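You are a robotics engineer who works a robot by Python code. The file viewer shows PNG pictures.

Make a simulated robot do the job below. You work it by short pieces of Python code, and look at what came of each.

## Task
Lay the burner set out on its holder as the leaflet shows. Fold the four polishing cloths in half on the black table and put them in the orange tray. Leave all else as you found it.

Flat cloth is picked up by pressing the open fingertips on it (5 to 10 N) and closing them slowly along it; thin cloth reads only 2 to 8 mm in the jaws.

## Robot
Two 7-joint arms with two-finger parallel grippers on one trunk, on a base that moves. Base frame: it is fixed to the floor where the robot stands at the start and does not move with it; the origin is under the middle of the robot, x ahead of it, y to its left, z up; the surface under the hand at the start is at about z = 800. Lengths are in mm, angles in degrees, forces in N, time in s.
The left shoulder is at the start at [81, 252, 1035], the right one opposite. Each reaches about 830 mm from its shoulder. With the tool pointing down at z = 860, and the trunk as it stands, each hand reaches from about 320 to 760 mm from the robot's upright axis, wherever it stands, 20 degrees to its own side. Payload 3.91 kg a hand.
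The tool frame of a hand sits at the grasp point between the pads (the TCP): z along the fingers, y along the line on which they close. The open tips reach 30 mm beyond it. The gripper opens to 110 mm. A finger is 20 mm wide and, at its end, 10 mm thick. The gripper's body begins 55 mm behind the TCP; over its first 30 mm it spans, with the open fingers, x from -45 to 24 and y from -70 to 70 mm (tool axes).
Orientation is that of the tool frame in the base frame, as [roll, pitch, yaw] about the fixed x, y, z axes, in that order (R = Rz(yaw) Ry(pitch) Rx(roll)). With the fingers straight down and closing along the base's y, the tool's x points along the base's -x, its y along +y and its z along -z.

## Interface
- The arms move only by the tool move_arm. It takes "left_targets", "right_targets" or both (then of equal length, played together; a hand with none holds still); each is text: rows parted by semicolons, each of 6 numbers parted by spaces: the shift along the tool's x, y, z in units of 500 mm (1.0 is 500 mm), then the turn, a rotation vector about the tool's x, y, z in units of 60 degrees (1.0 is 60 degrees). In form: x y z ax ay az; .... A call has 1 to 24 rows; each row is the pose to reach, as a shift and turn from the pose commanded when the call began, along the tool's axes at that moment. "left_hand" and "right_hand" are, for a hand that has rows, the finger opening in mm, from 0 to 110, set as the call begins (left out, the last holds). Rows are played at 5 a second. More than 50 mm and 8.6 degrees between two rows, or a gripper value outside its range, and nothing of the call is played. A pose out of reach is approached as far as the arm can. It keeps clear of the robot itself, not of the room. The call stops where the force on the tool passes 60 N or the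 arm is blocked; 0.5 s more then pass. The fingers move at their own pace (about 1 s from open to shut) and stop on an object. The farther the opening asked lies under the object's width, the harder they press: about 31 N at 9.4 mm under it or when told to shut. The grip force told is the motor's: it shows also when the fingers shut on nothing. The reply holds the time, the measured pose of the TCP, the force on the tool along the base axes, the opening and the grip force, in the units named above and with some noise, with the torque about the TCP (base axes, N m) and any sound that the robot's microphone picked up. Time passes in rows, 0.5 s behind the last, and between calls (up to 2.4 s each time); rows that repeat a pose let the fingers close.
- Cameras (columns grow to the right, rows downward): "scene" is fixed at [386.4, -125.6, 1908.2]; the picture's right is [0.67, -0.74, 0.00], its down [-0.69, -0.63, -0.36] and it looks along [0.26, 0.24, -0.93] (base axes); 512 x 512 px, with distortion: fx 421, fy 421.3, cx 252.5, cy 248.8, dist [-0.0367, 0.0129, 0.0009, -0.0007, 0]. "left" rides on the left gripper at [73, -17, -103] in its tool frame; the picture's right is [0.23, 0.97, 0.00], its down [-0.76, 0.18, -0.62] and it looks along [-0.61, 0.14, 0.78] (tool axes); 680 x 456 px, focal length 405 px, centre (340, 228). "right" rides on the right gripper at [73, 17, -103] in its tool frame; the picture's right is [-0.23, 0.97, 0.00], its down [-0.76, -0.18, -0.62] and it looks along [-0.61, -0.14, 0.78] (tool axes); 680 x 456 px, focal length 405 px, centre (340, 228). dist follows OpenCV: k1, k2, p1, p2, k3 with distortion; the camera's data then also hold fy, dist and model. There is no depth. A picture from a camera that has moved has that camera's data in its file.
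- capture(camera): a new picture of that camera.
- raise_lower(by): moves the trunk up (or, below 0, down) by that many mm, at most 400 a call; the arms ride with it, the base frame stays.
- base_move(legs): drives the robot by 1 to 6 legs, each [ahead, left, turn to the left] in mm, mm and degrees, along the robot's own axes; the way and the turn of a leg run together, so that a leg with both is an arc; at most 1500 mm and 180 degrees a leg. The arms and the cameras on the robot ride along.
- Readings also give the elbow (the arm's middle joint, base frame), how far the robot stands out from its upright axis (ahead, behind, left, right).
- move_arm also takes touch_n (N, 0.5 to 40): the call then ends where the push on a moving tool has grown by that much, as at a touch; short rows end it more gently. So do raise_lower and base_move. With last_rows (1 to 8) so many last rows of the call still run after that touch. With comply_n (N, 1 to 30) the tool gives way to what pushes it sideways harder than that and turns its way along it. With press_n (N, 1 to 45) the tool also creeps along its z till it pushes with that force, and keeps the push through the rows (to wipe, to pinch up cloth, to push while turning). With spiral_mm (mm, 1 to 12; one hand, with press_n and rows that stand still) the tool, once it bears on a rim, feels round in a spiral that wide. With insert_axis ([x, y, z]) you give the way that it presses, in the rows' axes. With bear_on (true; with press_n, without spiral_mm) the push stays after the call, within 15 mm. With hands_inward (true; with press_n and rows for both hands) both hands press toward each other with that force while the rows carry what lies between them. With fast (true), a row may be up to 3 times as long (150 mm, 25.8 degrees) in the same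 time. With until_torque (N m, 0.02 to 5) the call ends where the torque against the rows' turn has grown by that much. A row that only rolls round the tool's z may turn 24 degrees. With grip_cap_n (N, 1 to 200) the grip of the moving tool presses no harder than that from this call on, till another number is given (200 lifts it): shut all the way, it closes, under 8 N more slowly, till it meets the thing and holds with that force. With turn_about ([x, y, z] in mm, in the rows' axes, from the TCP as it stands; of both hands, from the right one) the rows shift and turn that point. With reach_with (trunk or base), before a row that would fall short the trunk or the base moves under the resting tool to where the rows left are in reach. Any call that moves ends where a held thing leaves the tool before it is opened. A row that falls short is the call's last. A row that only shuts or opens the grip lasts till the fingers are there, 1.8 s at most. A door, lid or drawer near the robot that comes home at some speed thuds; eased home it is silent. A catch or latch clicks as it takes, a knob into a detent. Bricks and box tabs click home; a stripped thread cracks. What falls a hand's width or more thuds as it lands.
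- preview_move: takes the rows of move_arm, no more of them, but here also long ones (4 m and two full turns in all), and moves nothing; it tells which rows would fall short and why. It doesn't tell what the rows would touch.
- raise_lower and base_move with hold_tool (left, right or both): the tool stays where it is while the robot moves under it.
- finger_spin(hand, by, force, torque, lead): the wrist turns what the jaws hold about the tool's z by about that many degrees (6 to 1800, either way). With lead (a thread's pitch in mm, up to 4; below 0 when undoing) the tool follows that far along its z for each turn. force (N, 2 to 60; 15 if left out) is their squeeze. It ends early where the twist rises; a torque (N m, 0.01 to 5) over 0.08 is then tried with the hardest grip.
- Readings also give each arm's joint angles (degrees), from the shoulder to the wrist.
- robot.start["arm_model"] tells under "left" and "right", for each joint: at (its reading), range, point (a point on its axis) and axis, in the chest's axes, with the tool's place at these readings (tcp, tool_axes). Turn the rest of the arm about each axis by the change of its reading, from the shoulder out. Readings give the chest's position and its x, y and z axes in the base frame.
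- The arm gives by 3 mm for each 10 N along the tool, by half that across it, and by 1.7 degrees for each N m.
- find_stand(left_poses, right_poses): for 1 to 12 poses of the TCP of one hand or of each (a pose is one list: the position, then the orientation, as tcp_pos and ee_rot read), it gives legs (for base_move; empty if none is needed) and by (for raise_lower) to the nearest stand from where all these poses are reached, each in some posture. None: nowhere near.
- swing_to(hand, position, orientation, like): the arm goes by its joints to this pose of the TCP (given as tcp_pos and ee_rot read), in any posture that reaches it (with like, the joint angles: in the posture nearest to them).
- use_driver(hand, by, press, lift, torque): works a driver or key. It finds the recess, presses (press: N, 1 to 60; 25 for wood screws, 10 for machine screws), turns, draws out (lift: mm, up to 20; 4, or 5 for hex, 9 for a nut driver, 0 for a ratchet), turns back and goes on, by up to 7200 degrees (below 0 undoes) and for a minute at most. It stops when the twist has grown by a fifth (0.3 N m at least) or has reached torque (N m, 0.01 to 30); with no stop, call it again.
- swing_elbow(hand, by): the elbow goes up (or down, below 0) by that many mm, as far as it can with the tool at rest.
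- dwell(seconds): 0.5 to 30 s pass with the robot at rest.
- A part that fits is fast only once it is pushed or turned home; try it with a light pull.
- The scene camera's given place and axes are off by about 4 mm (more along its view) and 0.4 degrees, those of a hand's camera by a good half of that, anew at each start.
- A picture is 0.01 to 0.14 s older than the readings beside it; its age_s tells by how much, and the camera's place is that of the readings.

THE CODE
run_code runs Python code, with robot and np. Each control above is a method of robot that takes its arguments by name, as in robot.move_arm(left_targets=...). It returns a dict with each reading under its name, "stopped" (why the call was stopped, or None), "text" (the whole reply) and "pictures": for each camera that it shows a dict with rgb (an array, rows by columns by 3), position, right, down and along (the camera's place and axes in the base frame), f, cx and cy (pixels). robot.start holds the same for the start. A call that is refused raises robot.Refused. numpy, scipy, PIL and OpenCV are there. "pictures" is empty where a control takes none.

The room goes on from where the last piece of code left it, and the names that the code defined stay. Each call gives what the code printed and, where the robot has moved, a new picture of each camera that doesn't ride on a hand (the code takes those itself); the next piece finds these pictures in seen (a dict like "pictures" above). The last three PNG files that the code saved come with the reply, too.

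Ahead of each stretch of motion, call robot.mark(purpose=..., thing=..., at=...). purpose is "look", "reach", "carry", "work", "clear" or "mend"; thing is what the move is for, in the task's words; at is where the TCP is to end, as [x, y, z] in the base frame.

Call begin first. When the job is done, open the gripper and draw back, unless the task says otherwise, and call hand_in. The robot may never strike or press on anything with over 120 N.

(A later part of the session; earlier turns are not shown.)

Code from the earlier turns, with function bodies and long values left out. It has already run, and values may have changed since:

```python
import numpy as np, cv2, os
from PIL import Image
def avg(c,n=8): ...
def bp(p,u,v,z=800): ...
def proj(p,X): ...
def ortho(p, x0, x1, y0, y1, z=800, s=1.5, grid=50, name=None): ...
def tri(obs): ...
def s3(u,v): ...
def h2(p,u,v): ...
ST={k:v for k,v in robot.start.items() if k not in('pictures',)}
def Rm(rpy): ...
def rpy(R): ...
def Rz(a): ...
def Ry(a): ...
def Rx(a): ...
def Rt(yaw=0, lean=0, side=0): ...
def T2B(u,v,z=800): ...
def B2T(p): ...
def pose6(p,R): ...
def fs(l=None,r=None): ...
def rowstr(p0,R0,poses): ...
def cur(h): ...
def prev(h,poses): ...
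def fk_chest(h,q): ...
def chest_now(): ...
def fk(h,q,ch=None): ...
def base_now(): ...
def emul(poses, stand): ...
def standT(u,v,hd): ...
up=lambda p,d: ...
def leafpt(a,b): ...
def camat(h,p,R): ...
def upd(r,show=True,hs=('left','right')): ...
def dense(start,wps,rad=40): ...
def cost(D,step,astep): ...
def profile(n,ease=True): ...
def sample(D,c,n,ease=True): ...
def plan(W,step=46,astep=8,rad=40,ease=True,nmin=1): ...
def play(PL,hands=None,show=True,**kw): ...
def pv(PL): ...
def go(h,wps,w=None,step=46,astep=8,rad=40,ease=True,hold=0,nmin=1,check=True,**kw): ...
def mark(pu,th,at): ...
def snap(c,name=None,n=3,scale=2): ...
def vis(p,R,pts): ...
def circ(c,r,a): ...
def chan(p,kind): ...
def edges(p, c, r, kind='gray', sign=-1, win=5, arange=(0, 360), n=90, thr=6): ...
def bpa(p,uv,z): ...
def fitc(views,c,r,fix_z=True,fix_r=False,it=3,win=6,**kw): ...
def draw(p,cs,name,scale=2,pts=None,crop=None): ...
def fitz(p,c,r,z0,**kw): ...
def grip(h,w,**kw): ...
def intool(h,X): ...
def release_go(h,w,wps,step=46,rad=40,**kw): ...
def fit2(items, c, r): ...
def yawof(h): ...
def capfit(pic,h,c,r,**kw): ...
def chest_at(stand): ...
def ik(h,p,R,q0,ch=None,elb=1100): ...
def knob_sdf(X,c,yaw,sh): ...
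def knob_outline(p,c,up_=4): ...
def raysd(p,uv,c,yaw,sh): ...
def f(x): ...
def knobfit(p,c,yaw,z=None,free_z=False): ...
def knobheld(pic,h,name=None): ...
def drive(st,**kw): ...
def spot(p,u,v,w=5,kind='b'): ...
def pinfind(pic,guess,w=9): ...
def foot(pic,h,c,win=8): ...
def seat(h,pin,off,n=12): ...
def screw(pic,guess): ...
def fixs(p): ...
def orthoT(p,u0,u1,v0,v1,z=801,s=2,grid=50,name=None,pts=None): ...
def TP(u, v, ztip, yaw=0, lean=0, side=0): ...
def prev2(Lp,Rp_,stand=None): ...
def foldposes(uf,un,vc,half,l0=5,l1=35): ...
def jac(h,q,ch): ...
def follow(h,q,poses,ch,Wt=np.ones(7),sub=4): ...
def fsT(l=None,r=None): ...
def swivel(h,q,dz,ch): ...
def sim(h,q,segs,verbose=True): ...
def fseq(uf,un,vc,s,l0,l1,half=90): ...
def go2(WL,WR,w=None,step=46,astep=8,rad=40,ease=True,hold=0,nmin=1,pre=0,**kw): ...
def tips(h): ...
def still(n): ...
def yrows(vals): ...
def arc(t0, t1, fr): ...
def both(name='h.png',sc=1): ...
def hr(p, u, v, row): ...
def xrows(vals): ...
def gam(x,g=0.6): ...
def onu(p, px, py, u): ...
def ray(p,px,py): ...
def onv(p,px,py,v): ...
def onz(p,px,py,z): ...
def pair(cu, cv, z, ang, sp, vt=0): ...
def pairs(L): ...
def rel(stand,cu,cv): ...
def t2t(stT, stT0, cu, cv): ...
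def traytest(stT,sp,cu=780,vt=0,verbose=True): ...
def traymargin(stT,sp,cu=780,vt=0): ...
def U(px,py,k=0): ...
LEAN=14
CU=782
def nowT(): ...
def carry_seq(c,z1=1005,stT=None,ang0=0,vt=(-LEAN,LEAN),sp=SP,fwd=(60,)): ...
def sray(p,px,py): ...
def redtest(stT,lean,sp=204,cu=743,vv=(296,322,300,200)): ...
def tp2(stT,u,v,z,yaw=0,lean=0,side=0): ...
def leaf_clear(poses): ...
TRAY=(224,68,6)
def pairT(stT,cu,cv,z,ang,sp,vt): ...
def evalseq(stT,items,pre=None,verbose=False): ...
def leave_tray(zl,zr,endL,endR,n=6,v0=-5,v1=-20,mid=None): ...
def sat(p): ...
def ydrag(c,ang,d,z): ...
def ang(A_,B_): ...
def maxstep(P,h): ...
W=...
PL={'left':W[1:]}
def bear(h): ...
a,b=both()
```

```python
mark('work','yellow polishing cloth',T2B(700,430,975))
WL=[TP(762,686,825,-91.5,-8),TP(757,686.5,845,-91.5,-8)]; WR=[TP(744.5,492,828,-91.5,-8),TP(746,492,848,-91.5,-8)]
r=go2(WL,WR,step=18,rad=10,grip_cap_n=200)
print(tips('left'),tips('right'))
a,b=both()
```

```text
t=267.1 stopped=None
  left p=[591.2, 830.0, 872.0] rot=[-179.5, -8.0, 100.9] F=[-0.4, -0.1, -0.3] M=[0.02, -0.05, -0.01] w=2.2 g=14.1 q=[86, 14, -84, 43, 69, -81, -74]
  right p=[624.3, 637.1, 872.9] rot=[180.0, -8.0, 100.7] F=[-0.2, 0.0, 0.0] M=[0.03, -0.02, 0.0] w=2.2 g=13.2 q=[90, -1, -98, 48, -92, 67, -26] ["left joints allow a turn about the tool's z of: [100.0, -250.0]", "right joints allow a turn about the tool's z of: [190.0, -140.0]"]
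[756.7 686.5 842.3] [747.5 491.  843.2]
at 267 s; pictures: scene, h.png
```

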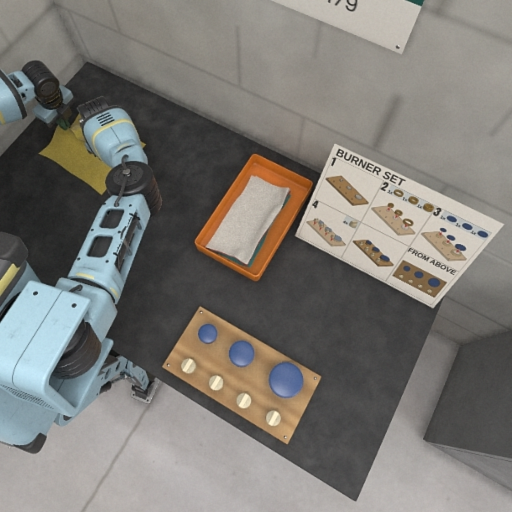

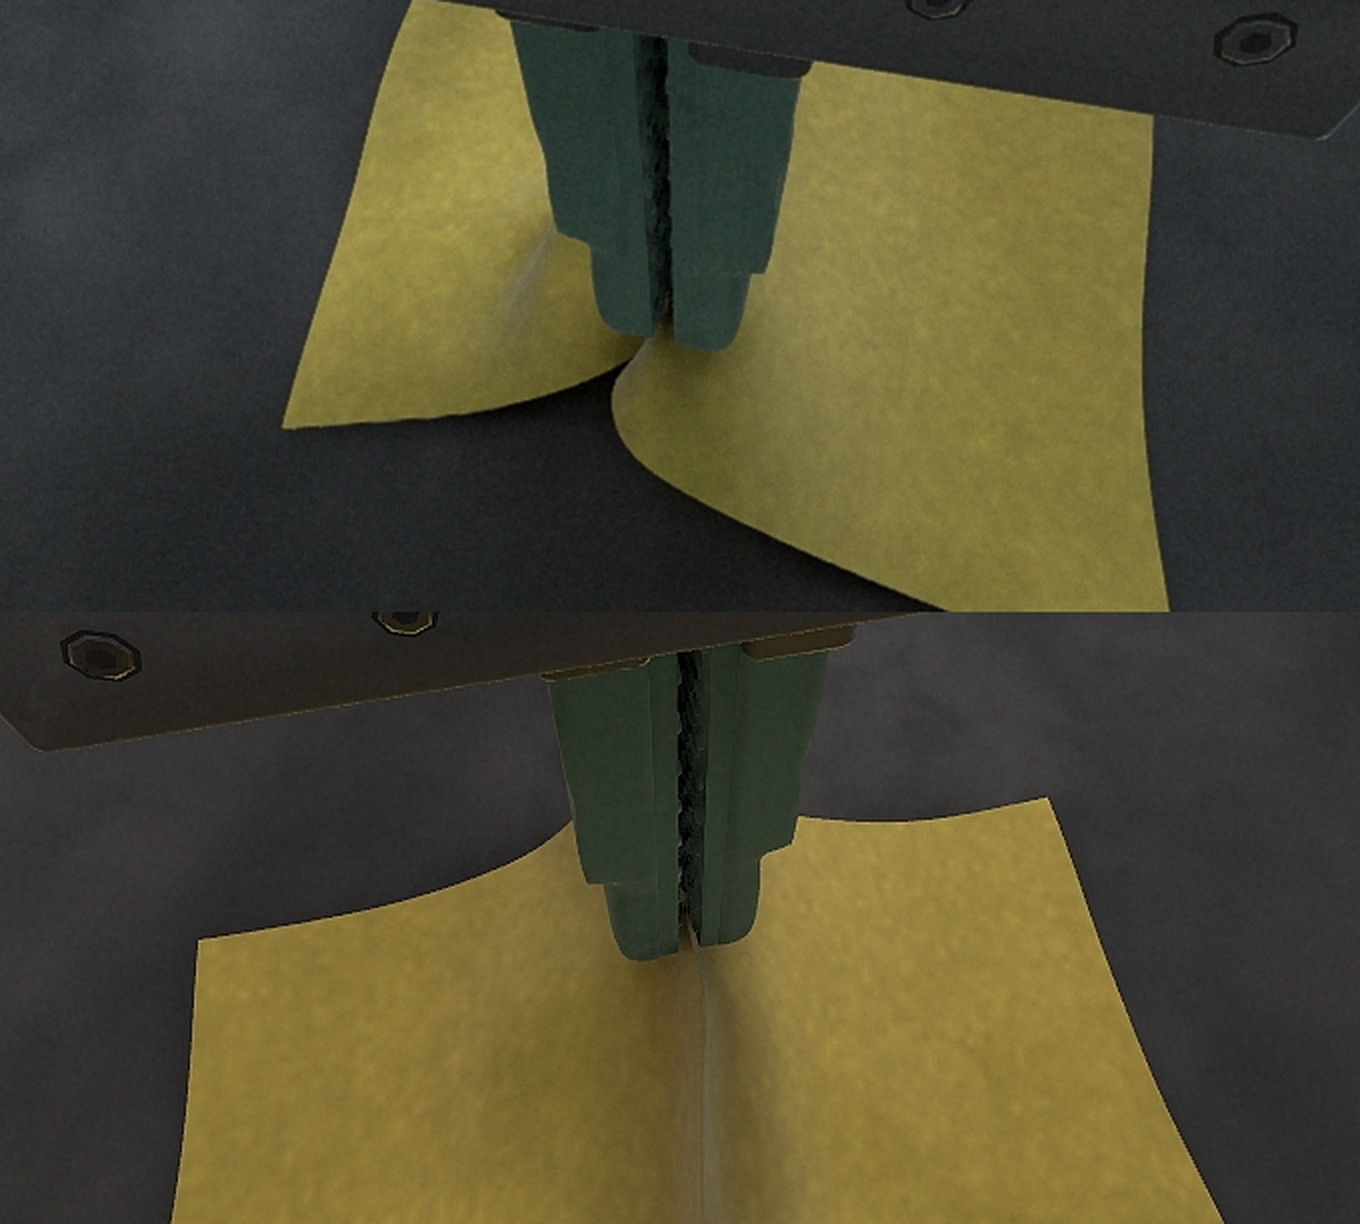

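```python
vt=(8,-8); SPY=196.5; C1=(708,425); A1=66
seq=[(752,588.7,890,-2.5,SPY,vt),(752,586,945,-1,SPY,vt),(748,545,958,14,SPY,vt),(736,500,958,32,SPY,vt),(721,458,955,50,SPY,vt),(C1[0],C1[1],950,A1,SPY,vt)]
def ydrag(d,z,vt_=vt):
    e=Rz(A1)@[-1,0,0]; return (C1[0]+e[0]*d,C1[1]+e[1]*d,z,A1,SPY,vt_)
lay=[ydrag(4,930),ydrag(29,907),ydrag(124,813),ydrag(133,808)]
tail=[ydrag(133,808,(-14,14)),ydrag(90,865,(-14,14)),ydrag(45,945,(-14,14)),pairT(TRAY,CU+1,112,992,90,SPY,(-14,14))]
L,R=pairs(seq+lay+tail); print(prev2(L,R))
for x,y in zip(follow('left',np.array(ST['left_joint angles']),L,chest_now()),follow('right',np.array(ST['right_joint angles']),R,chest_now())): print(x[0].round(),B2T(x[1]).round(),y[0].round())
WL,WR=pairs(seq); WR=[(p+[0,0,2.5],R_) for p,R_ in WR]
PL=plan({'left':WL,'right':WR},32,7,30,True,1); print(len(PL['left']),pv(PL))
print([round(np.linalg.norm((l[0]+l[1]@[0,0,30])-(r[0]+r[1]@[0,0,30]))) for l,r in zip(PL['left'],PL['right'])])
```

```text
every row is in reach
[ 90.  17. -83.  51.  70. -86. -71.] [ 460.  735. 1151.] [ 95.   2. -97.  54. -90.  71. -22.]
[ 94.  19. -81.  56.  72. -92. -68.] [ 459.  747. 1176.] [100.   4. -95.  58. -88.  76. -22.]
[ 93.  20. -80.  67.  72. -97. -44.] [ 457.  751. 1173.] [101.   8. -94.  57. -86.  79. -42.]
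[  91.   19.  -78.   78.   74. -102.  -15.] [ 456.  746. 1160.] [100.  10. -93.  54. -84.  81. -66.]
[  88.   16.  -76.   85.   75. -105.   13.] [ 461.  727. 1142.] [100.  11. -92.  51. -83.  84. -87.]
[  85.   11.  -75.   88.   75. -106.   36.] [ 467.  700. 1126.] [ 100.   10.  -93.   48.  -84.   86. -105.]
[  83.   11.  -76.   87.   73. -104.   36.] [ 464.  697. 1116.] [  98.   10.  -93.   49.  -84.   84. -105.]
[  81.    8.  -78.   87.   71. -103.   38.] [ 464.  682. 1103.] [  96.   16.  -94.   56.  -85.   82. -103.]
[ 72.  -3. -86.  78.  63. -94.  43.] [ 452.  611. 1056.] [  88.   30.  -98.   72.  -91.   71. -101.]
[ 72.  -4. -87.  77.  62. -94.  43.] [ 451.  604. 1053.] [  87.   31.  -98.   73.  -91.   71. -101.]
[ 69.   6. -91.  98.  43. -82.  55.] [ 431.  662. 1037.] [  91.   32. -107.   90. -117.   69.  -74.]
[ 74.  12. -86. 105.  50. -87.  53.] [ 439.  698. 1066.] [  96.   27. -104.   87. -111.   75.  -77.]
[ 82.  17. -78. 110.  60. -92.  50.] [ 446.  731. 1108.] [ 103.   21. -100.   82. -104.   82.  -80.]
[  85.   12.  -73.  100.   59. -102.   74.] [ 467.  704. 1131.] [ 104.   -3.  -95.   40.  -98.   77. -130.]
14 every row is in reach
[196, 196, 196, 194, 194, 194, 194, 194, 194, 194, 195, 195, 195, 197]
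at 267 s; pictures: scene
```

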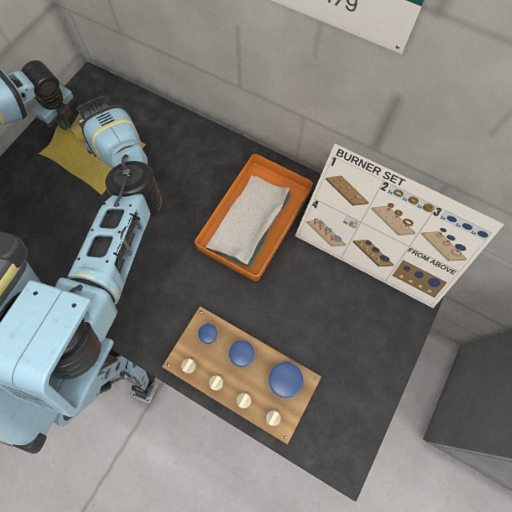

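```python
r=play(PL)
print(tips('left'),tips('right'),B2T(ST['left_elbow']))
a,b=both()
s=snap('scene',None,n=3); Image.fromarray(s['rgb'][60:260,20:220]).resize((1000,1000),Image.BICUBIC).save('s.png')
```

```text
t=271.1 stopped=None
  left p=[505.4, 588.1, 980.4] rot=[-179.8, -7.7, 168.4] F=[0.0, -0.2, -0.3] M=[0.02, 0.0, -0.02] w=2.2 g=14.0 q=[90, 13, -81, 89, 80, -101, 38]
  right p=[699.5, 547.8, 983.1] rot=[-180.0, -8.0, 168.4] F=[-0.3, -0.2, 0.0] M=[0.04, -0.04, -0.01] w=2.2 g=13.0 q=[100, 10, -92, 48, -84, 86, -105] ["left joints allow a turn about the tool's z of: [210.0, -140.0]", "right joints allow a turn about the tool's z of: [280.0, -60.0]"]
[617.  466.3 950.7] [797.7 385.1 953.4] [ 469.6  709.1 1149.8]
at 271 s; pictures: scene, h.png, s.png
```

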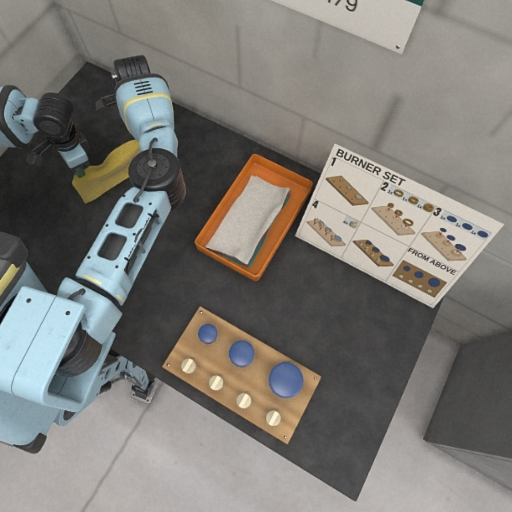

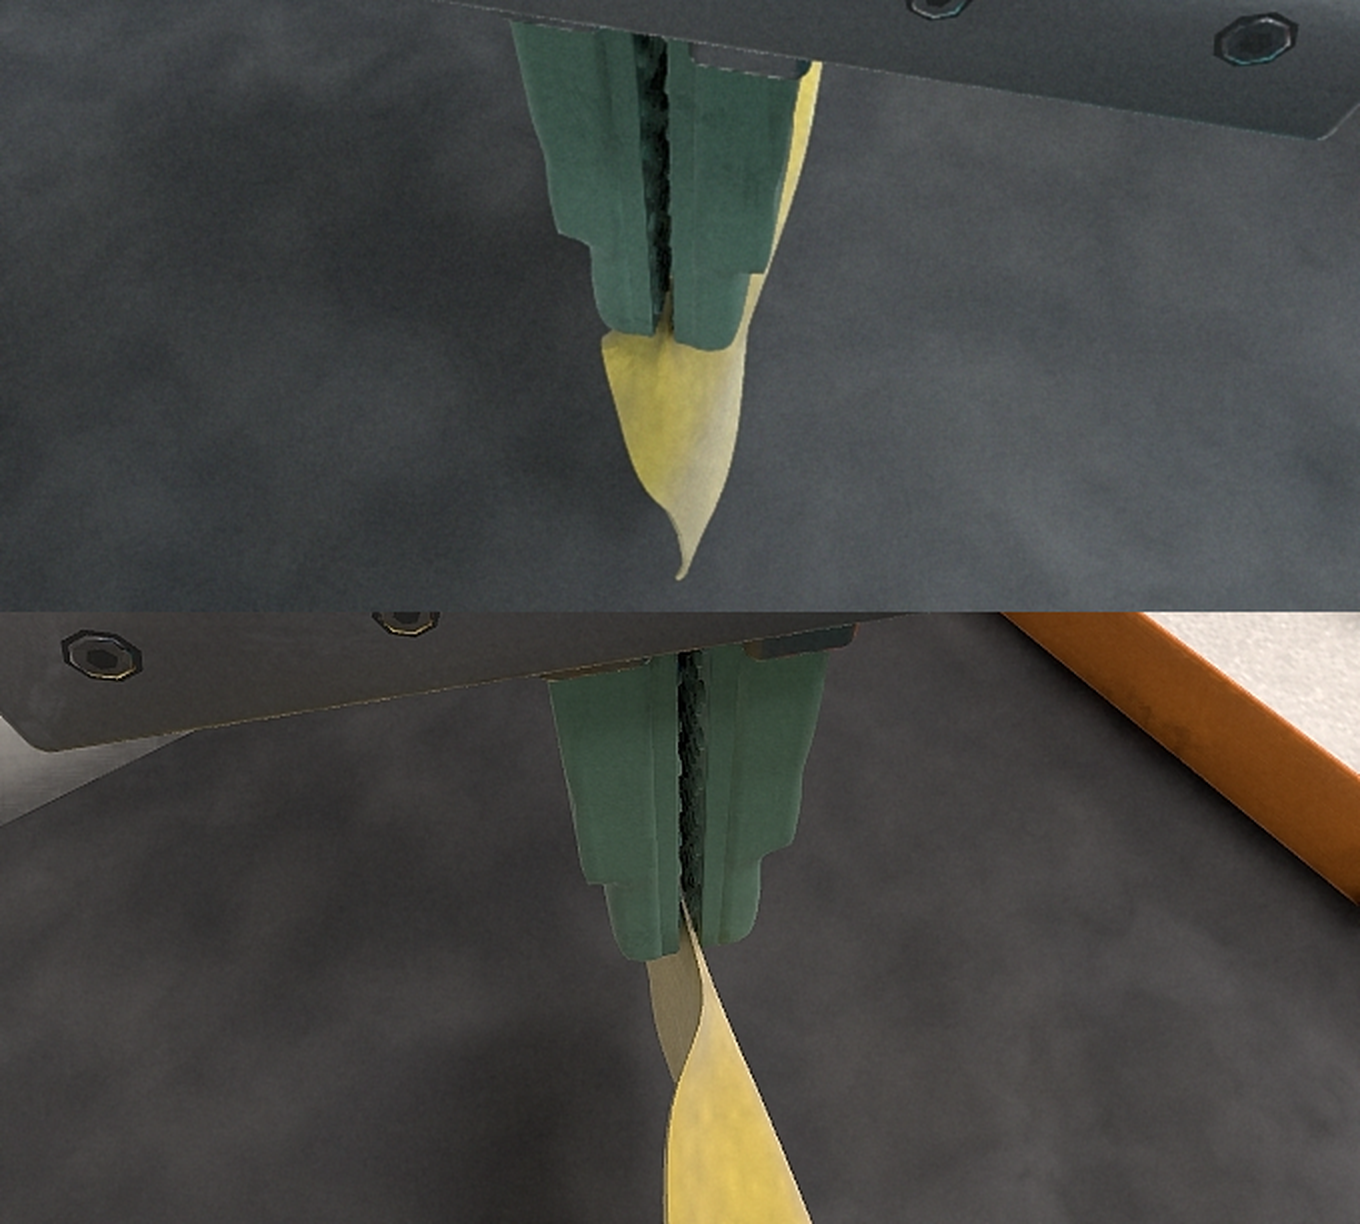

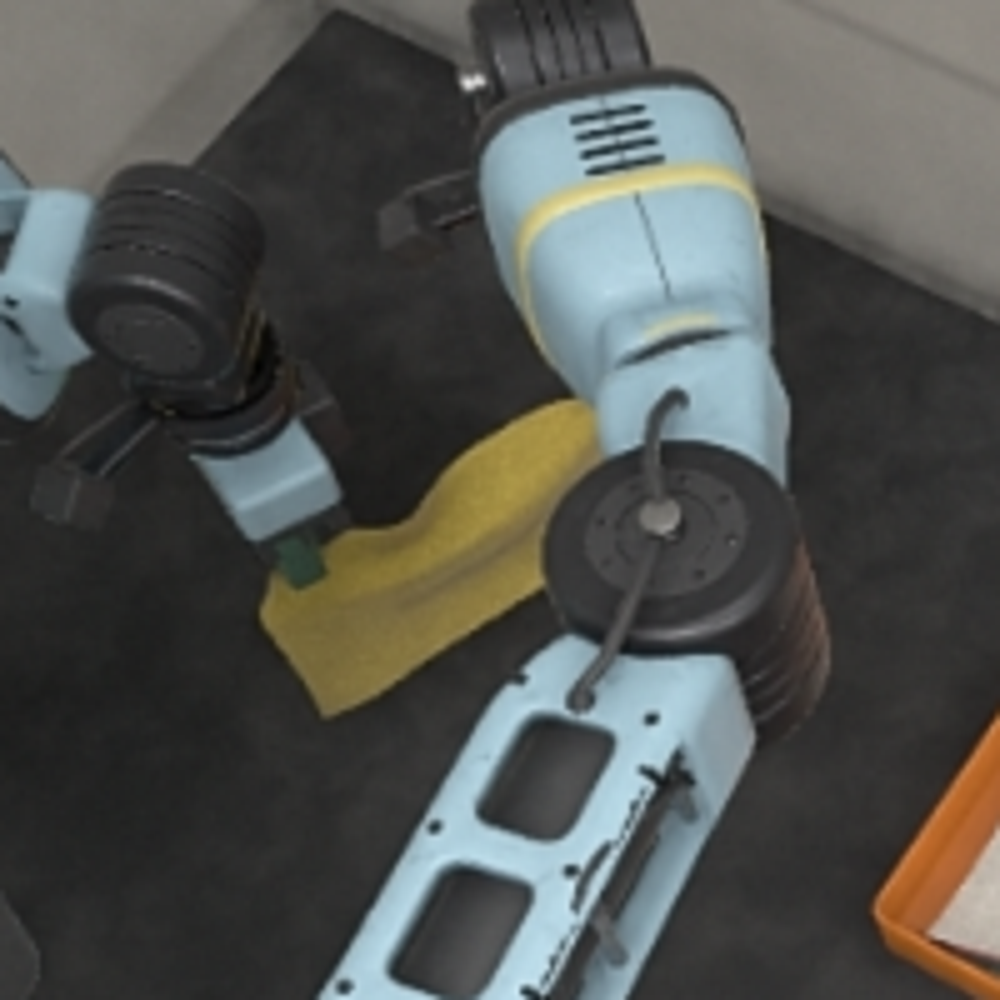

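```python
a=snap('left',None,n=8); A=a['rgb'][::-1,::-1]
Image.fromarray(gam(A[290:456,270:400],0.8)).resize((130*7,166*7),Image.BICUBIC).save('z.png')
s=snap('scene',None,n=8); Image.fromarray(gam(s['rgb'][130:215,62:147],0.7)).resize((1020,1020),Image.BICUBIC).save('s.png')
# crease-plane coordinates: along crease from left tips (+ toward right hand), height
tl,tr=tips('left'),tips('right'); ed=(tr-tl)*[1,1,0]; ed/=np.linalg.norm(ed); nn=np.cross([0,0,1],ed)
def onplane(o,d,off=0):
    t=((tl+nn*off-o)@nn)/(d@nn); p=o+t*d; return round((p-tl)@ed),round(p[2])
for px in ((325,715),(262,612),(272,572),(345,532),(410,522),(470,445),(570,400),(440,660),(540,598)):
    print(px,[onplane(*sray(s,20+px[0]/5-0.4,60+px[1]/5-0.4),off) for off in (0,)])
for px in ((680,578),(603,345),(665,508)):
    print(px,[(round((onz(a,*U(*px),z)-tl)@ed),round((onz(a,*U(*px),z)-tl)@nn),z) for z in (825,860,900,925)])
```

```text
(325, 715) [(-37, 828)]
(262, 612) [(-29, 937)]
(272, 572) [(-12, 962)]
(345, 532) [(30, 960)]
(410, 522) [(61, 941)]
(470, 445) [(108, 971)]
(570, 400) [(167, 962)]
(440, 660) [(34, 816)]
(540, 598) [(103, 818)]
(680, 578) [(-40, -7, 825), (-42, -9, 860), (-44, -10, 900), (-46, -11, 925)]
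(603, 345) [(22, 34, 825), (12, 27, 860), (0, 19, 900), (-7, 14, 925)]
(665, 508) [(-23, 1, 825), (-27, -1, 860), (-32, -4, 900), (-35, -6, 925)]
at 271 s; pictures: z.png, s.png
```

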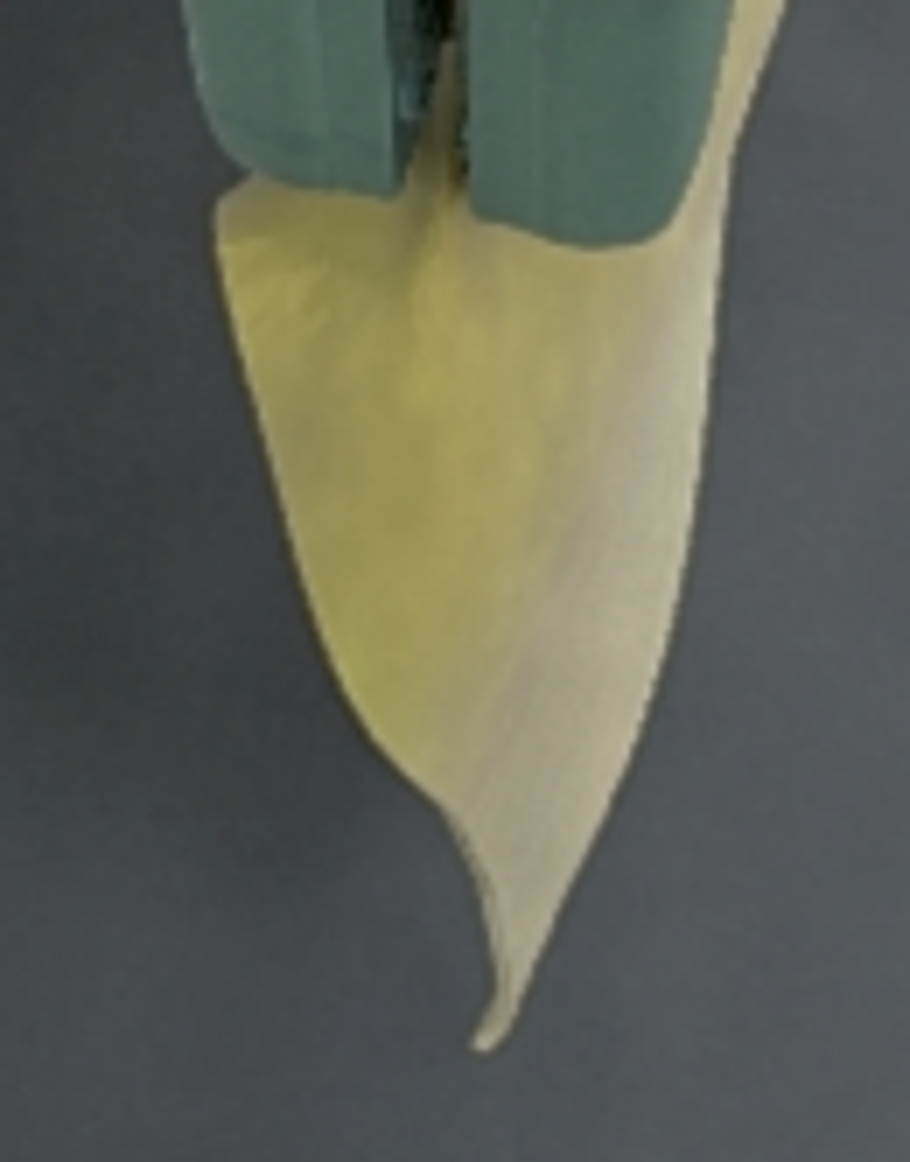

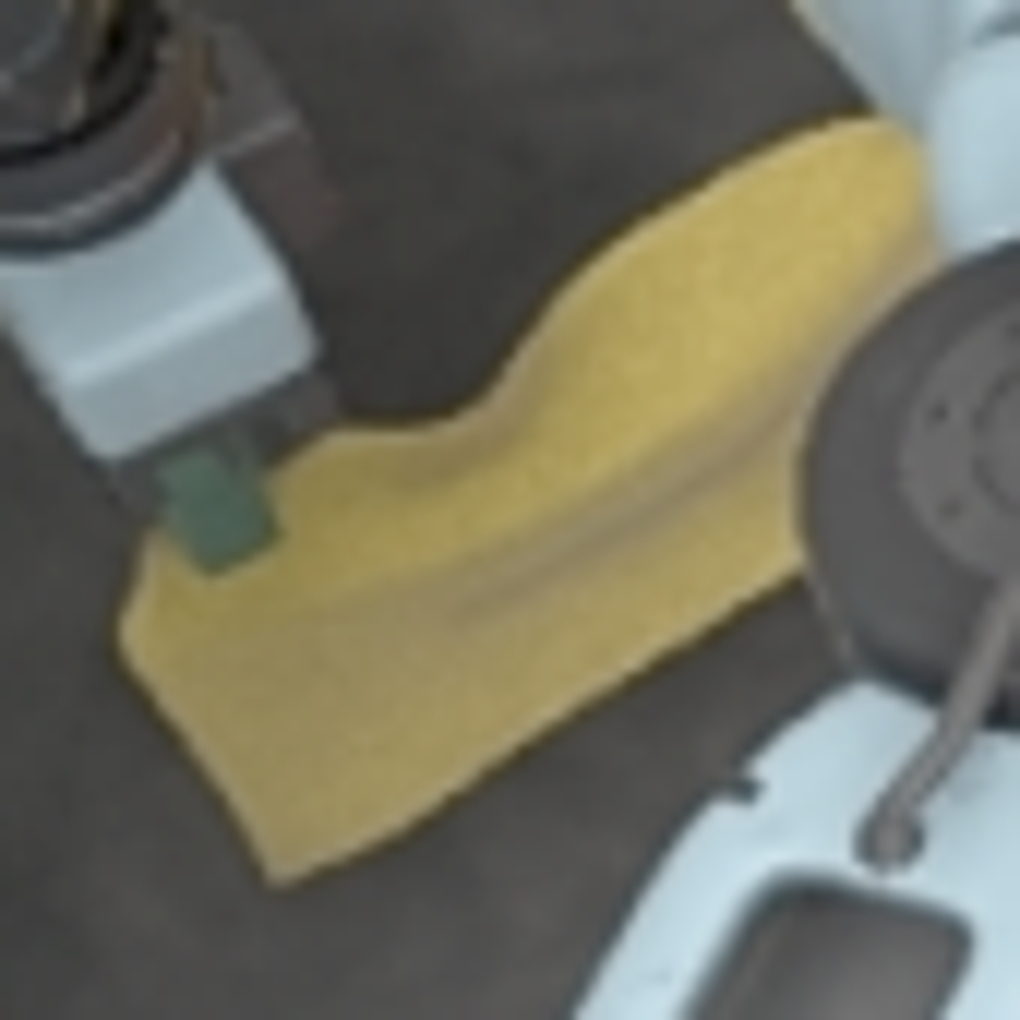

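```python
SPY=201
lay=[ydrag(4,934),ydrag(29,909),ydrag(124,813),ydrag(136,808)]
WL,WR=pairs(lay); WR=[(p+[0,0,2.5],R_) for p,R_ in WR]
r=go2(WL,WR,step=22,rad=20)
print(tips('left'),tips('right'))
a,b=both()
s=snap('scene',None,n=4); orthoT(s,480,860,220,560,z=803,s=2.5,name='y.png')
```

```text
t=273.9 stopped=None
  left p=[479.0, 454.3, 838.6] rot=[179.8, -7.9, 168.4] F=[1.4, 0.7, 2.2] M=[0.13, -0.04, -0.04] w=2.2 g=14.6 q=[76, -4, -92, 77, 68, -90, 46]
  right p=[674.8, 414.2, 840.2] rot=[-179.9, -8.0, 168.5] F=[-0.1, -0.1, 0.5] M=[0.04, 0.0, 0.0] w=2.2 g=13.4 q=[87, 32, -97, 74, -92, 72, -101] ["left joints allow a turn about the tool's z of: [220.0, -140.0]", "right joints allow a turn about the tool's z of: [270.0, -70.0]"]
[562.3 341.6 808.9] [744.6 260.  810.5]
at 274 s; pictures: scene, h.png, y.png
```

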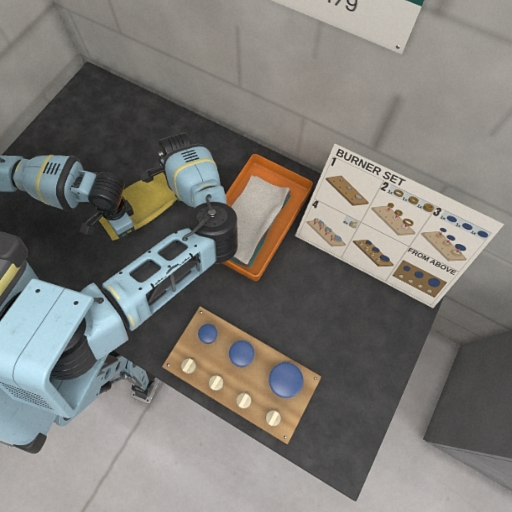

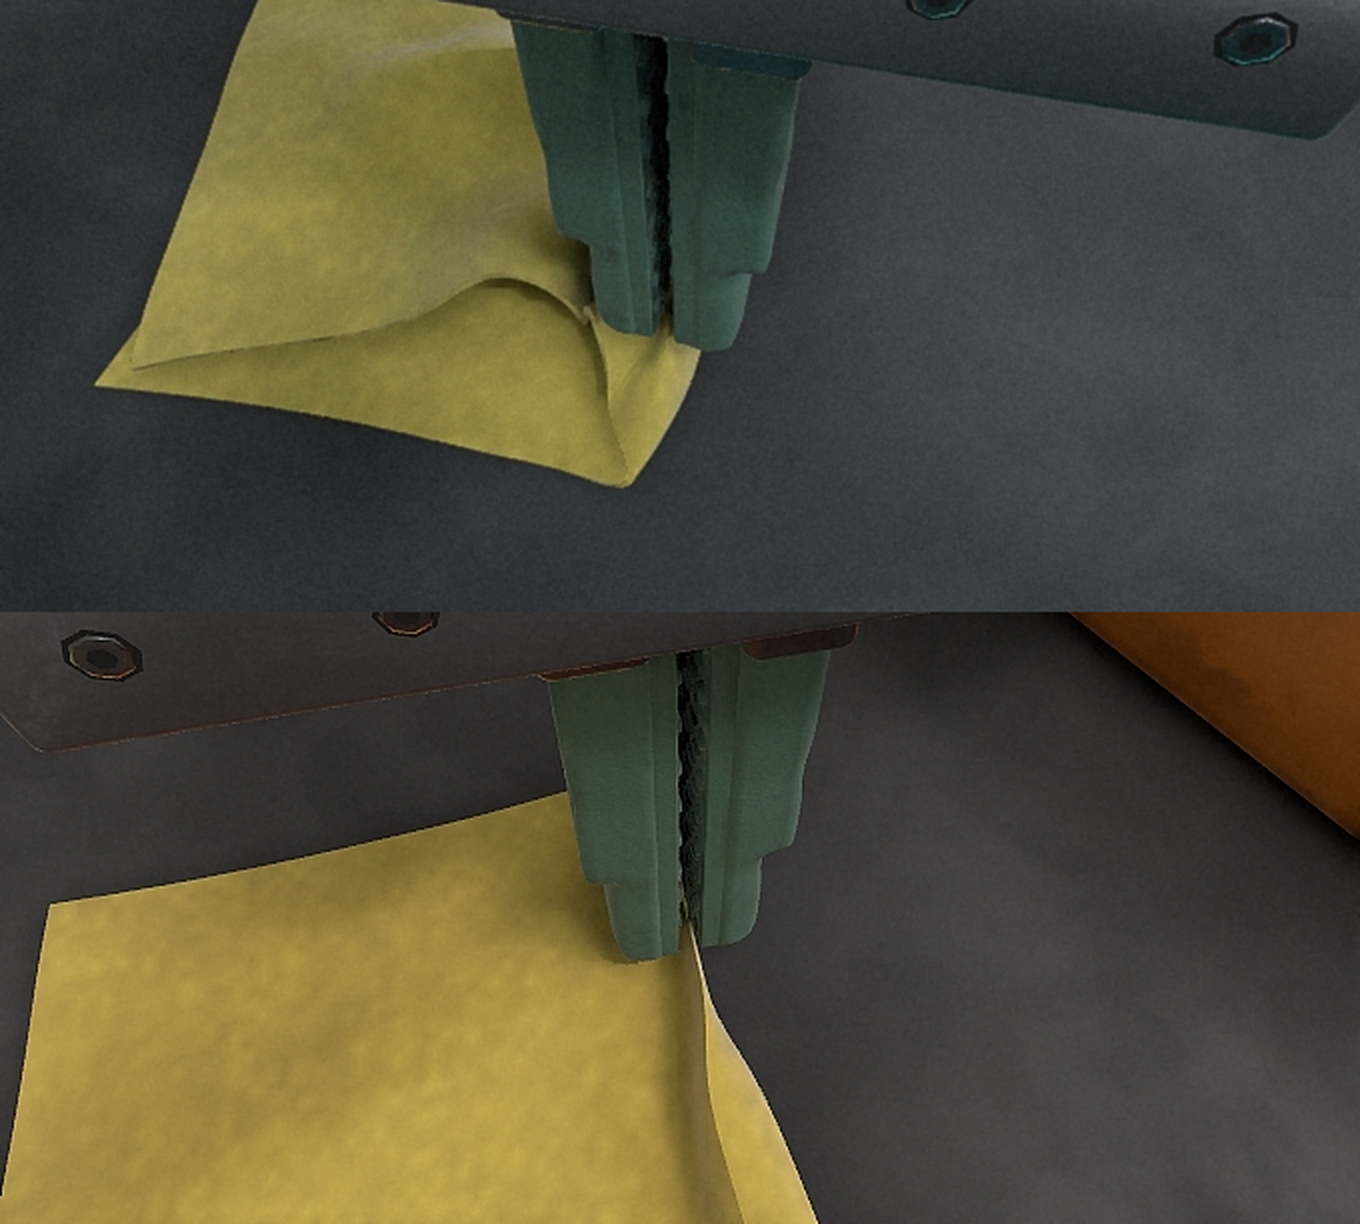

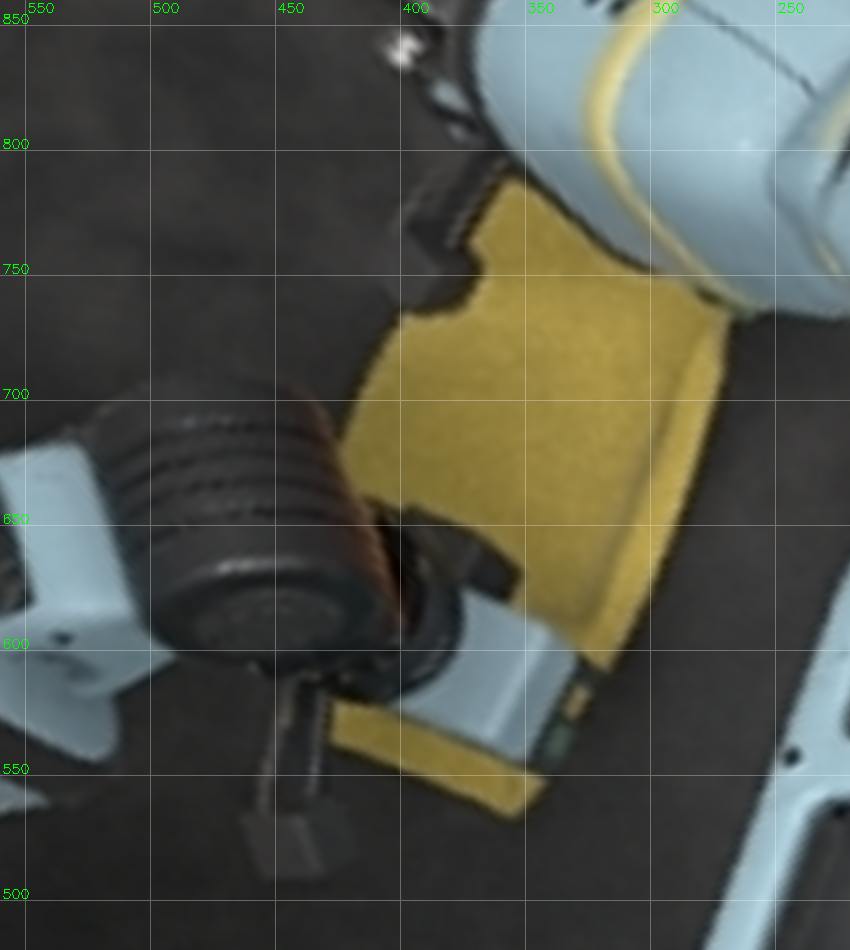

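```python
mark('clear','yellow polishing cloth',T2B(556,344,837))
l,r_=pair(*ydrag(136,808,(-LEAN,LEAN))); WL=[l]; WR=[(r_[0]+[0,0,2.5],r_[1])]
r=go2(WL,WR,w=24,step=20,astep=7.5,pre=1,ease=False)
print(tips('left'),tips('right'),B2T(ST['left_elbow']))
a,b=both()
s=snap('scene',None,n=4); orthoT(s,480,860,220,560,z=803,s=2.5,name='y.png')
```

```text
t=275.4 stopped=None
  left p=[465.1, 456.4, 836.2] rot=[-179.8, 13.9, 168.6] F=[-0.6, -0.2, 0.2] M=[0.02, -0.07, 0.01] w=24.2 g=0.0 q=[74, 6, -96, 98, 46, -79, 60]
  right p=[662.9, 416.6, 840.1] rot=[179.8, 14.0, 168.5] F=[-0.1, 0.1, 0.4] M=[0.0, 0.0, 0.0] w=24.2 g=0.0 q=[91, 32, -107, 90, -117, 69, -75] ["left joints allow a turn about the tool's z of: [250.0, -150.0]", "right joints allow a turn about the tool's z of: [280.0, -100.0]"]
[559.4 341.9 807.1] [744.  260.4 811. ] [ 444.9  662.5 1057.1]
at 275 s; pictures: scene, h.png, y.png
```

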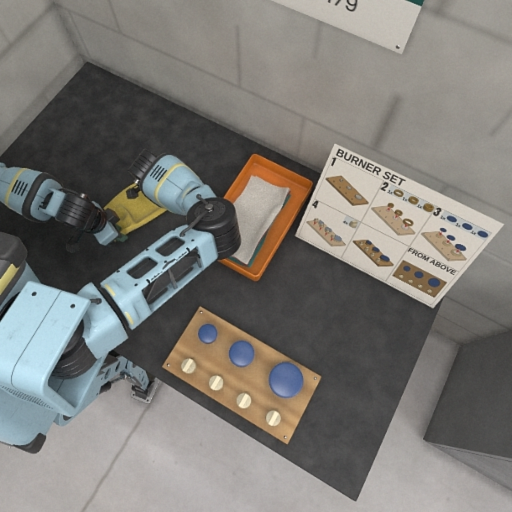

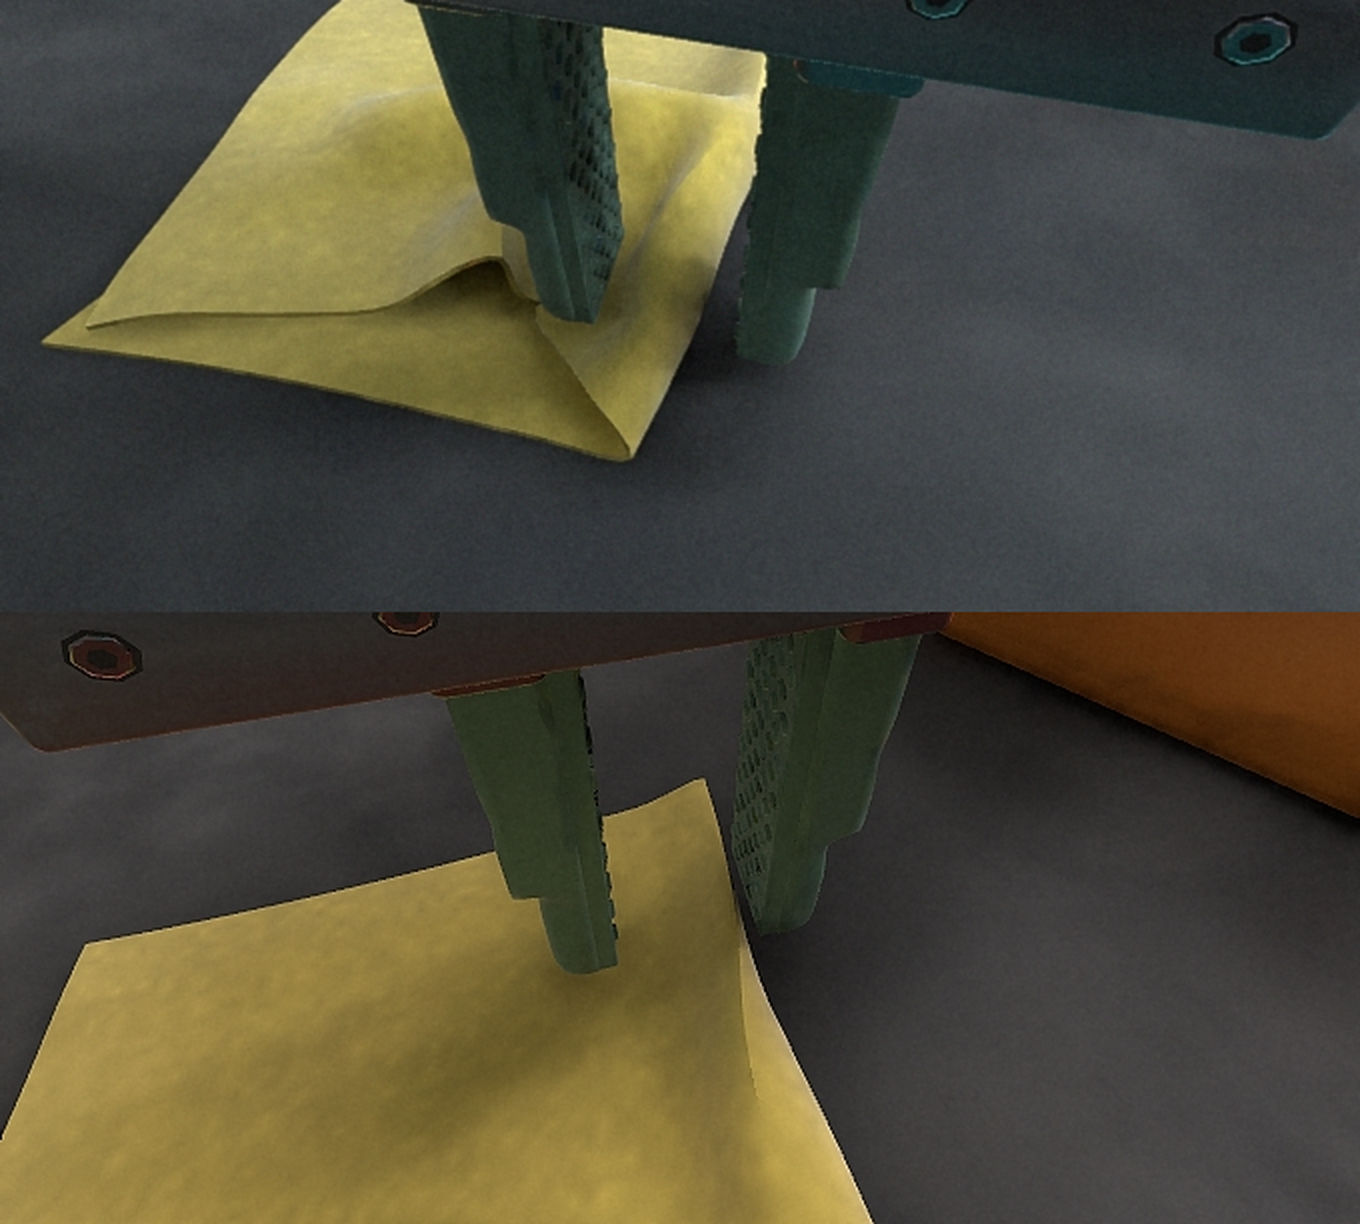

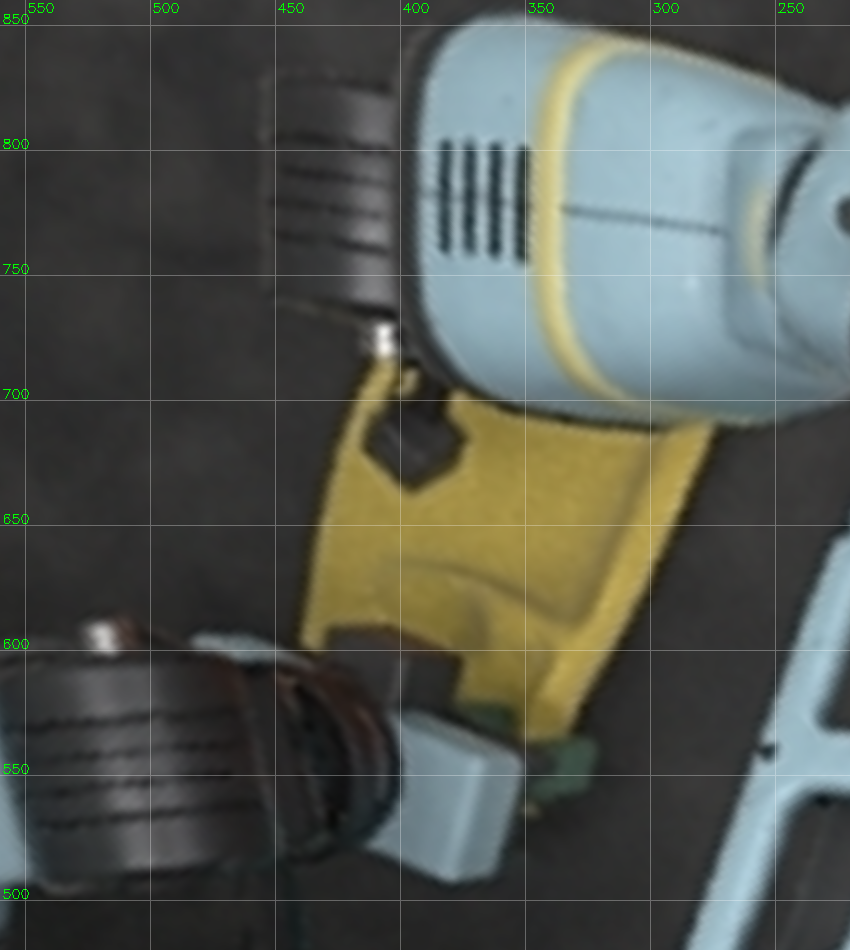

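```python
mark('reach','yellow polishing cloth',T2B(558,346,834))
SPY=199
P1=pair(*ydrag(135,805,(-LEAN,LEAN))); P2=pair(*ydrag(133.5,804.6,(-LEAN,LEAN)))
PL={'left':[P1[0],P2[0]],'right':[(P1[1][0]+[0,0,3.5],P1[1][1]),(P2[1][0]+[0,0,3.9],P2[1][1])]}
r=play(PL,{'left':0,'right':0},grip_cap_n=30)
print(tips('left'),tips('right'))
a,b=both()
```

```text
t=276.2 stopped=None
  left p=[468.1, 457.4, 834.3] rot=[-179.7, 13.9, 168.5] F=[-0.9, -1.9, 2.2] M=[0.02, -0.08, 0.03] w=2.2 g=31.1 q=[74, 6, -96, 98, 47, -78, 59]
  right p=[663.8, 417.4, 837.9] rot=[179.9, 14.1, 168.5] F=[-0.4, -2.2, 3.1] M=[-0.04, -0.05, 0.01] w=1.9 g=31.2 q=[91, 32, -107, 90, -117, 69, -75] ["left joints allow a turn about the tool's z of: [250.0, -150.0]", "right joints allow a turn about the tool's z of: [280.0, -100.0]"]
[562.5 342.2 805.2] [745.1 260.9 808.8]
at 276 s; pictures: scene, h.png
```

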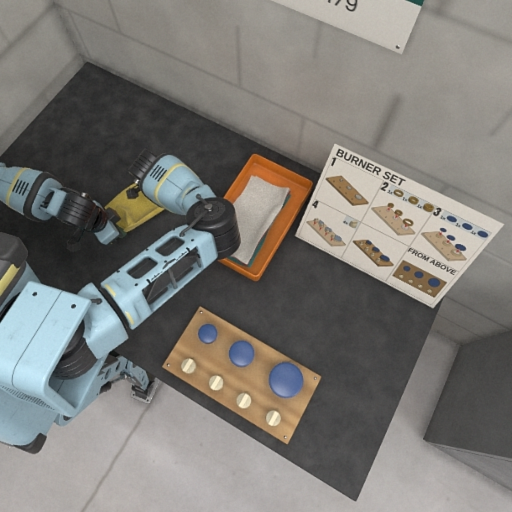

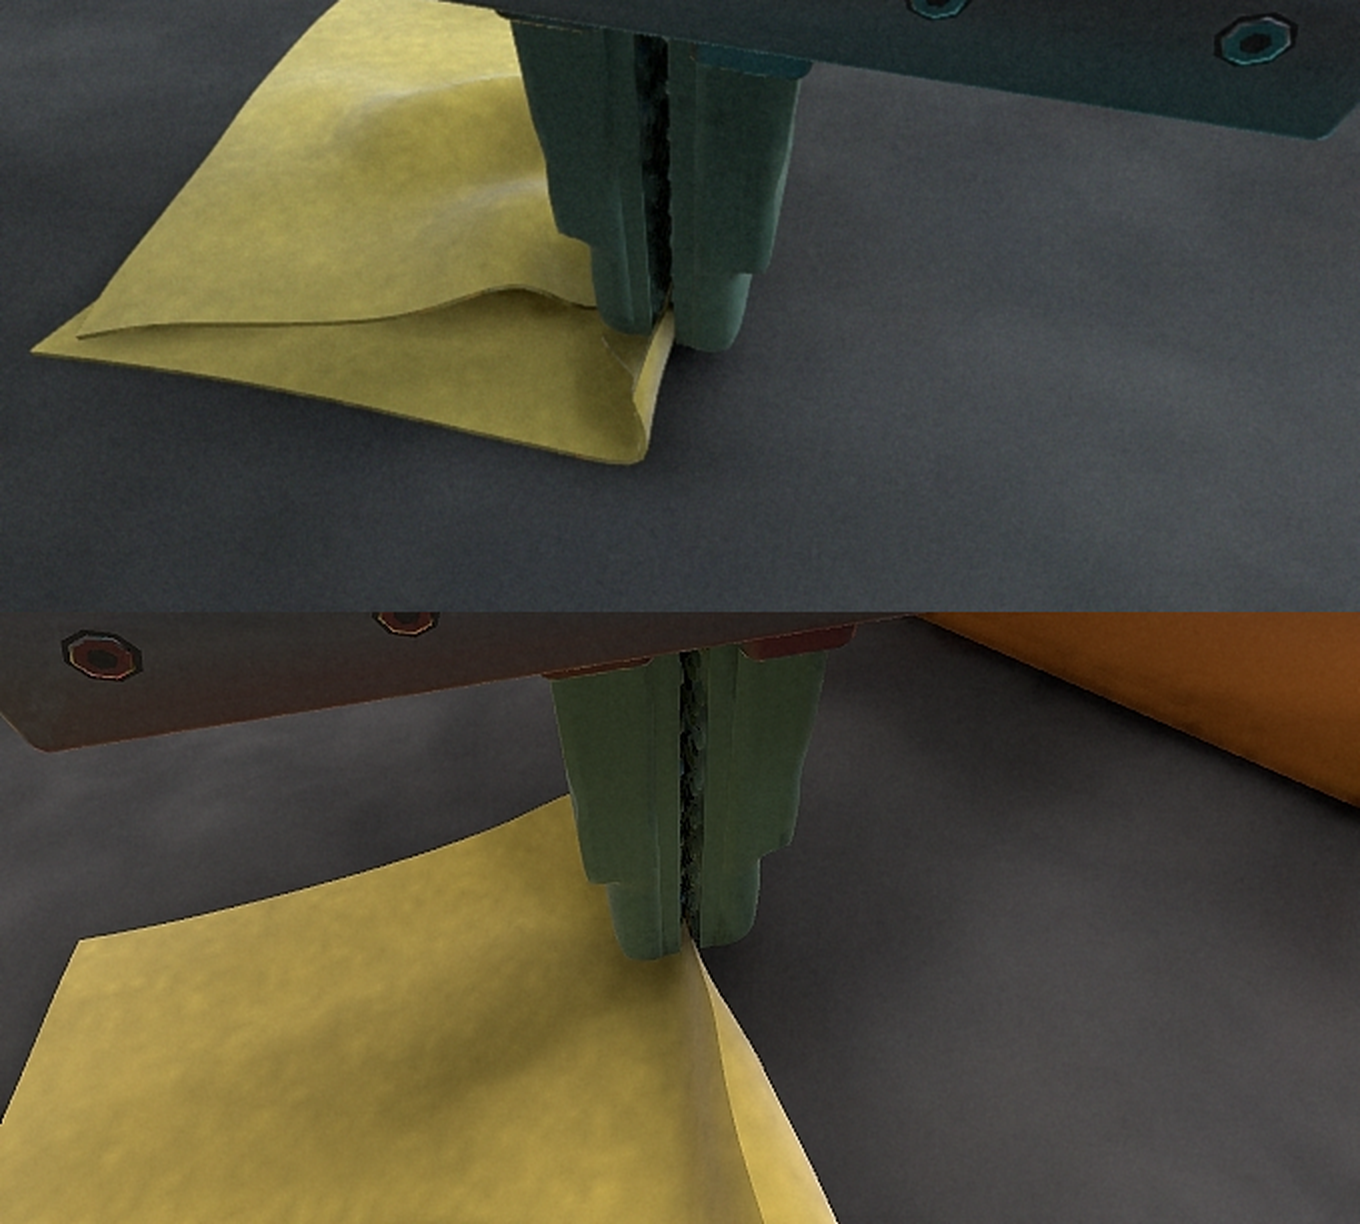

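```python
vt14=(-LEAN,LEAN); SPY=199.5
e=pairT(TRAY,CU+1,112,998,90,SPY,vt14); m=ydrag(40,945,vt14)
seq=[ydrag(90,865,vt14),m,tuple((x+y)/2 for x,y in zip(m[:5],e[:5]))+(vt14,),e]
WL,WR=pairs(seq); WR=[(p+[0,0,3],R_) for p,R_ in WR]
print([B2T(x[1]).round().tolist() for x in follow('left',np.array(ST['left_joint angles']),WL,chest_now())])
mark('carry','yellow polishing cloth',T2B(676,-4,858))
r=go2(WL,WR,step=30,astep=7,rad=30)
print(tips('left'),tips('right'),B2T(ST['left_elbow']))
a,b=both()
s=snap('scene',None,n=3); Image.fromarray(s['rgb'][60:260,0:200]).resize((1000,1000),Image.BICUBIC).save('s.png')
```

```text
[[450.0, 702.0, 1091.0], [451.0, 742.0, 1137.0], [460.0, 730.0, 1148.0], [471.0, 713.0, 1162.0]]
t=279.1 stopped=None
  left p=[530.4, 568.2, 1027.4] rot=[179.5, 14.5, -160.6] F=[-0.4, -0.1, -0.6] M=[0.02, -0.07, -0.04] w=2.2 g=30.8 q=[92, 13, -79, 101, 65, -98, 77]
  right p=[718.5, 637.6, 1028.8] rot=[-179.9, 13.7, -160.4] F=[-0.3, -0.2, 0.0] M=[0.02, -0.02, -0.02] w=1.9 g=31.2 q=[104, -4, -94, 38, -98, 78, -131] ["left joints allow a turn about the tool's z of: [250.0, -100.0]", "right joints allow a turn about the tool's z of: [300.0, -40.0]"]
[648.2 441.1 998.4] [846.5 467.8 999.7] [ 472.6  712.7 1162.8]
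at 280 s; pictures: scene, h.png, s.png
```

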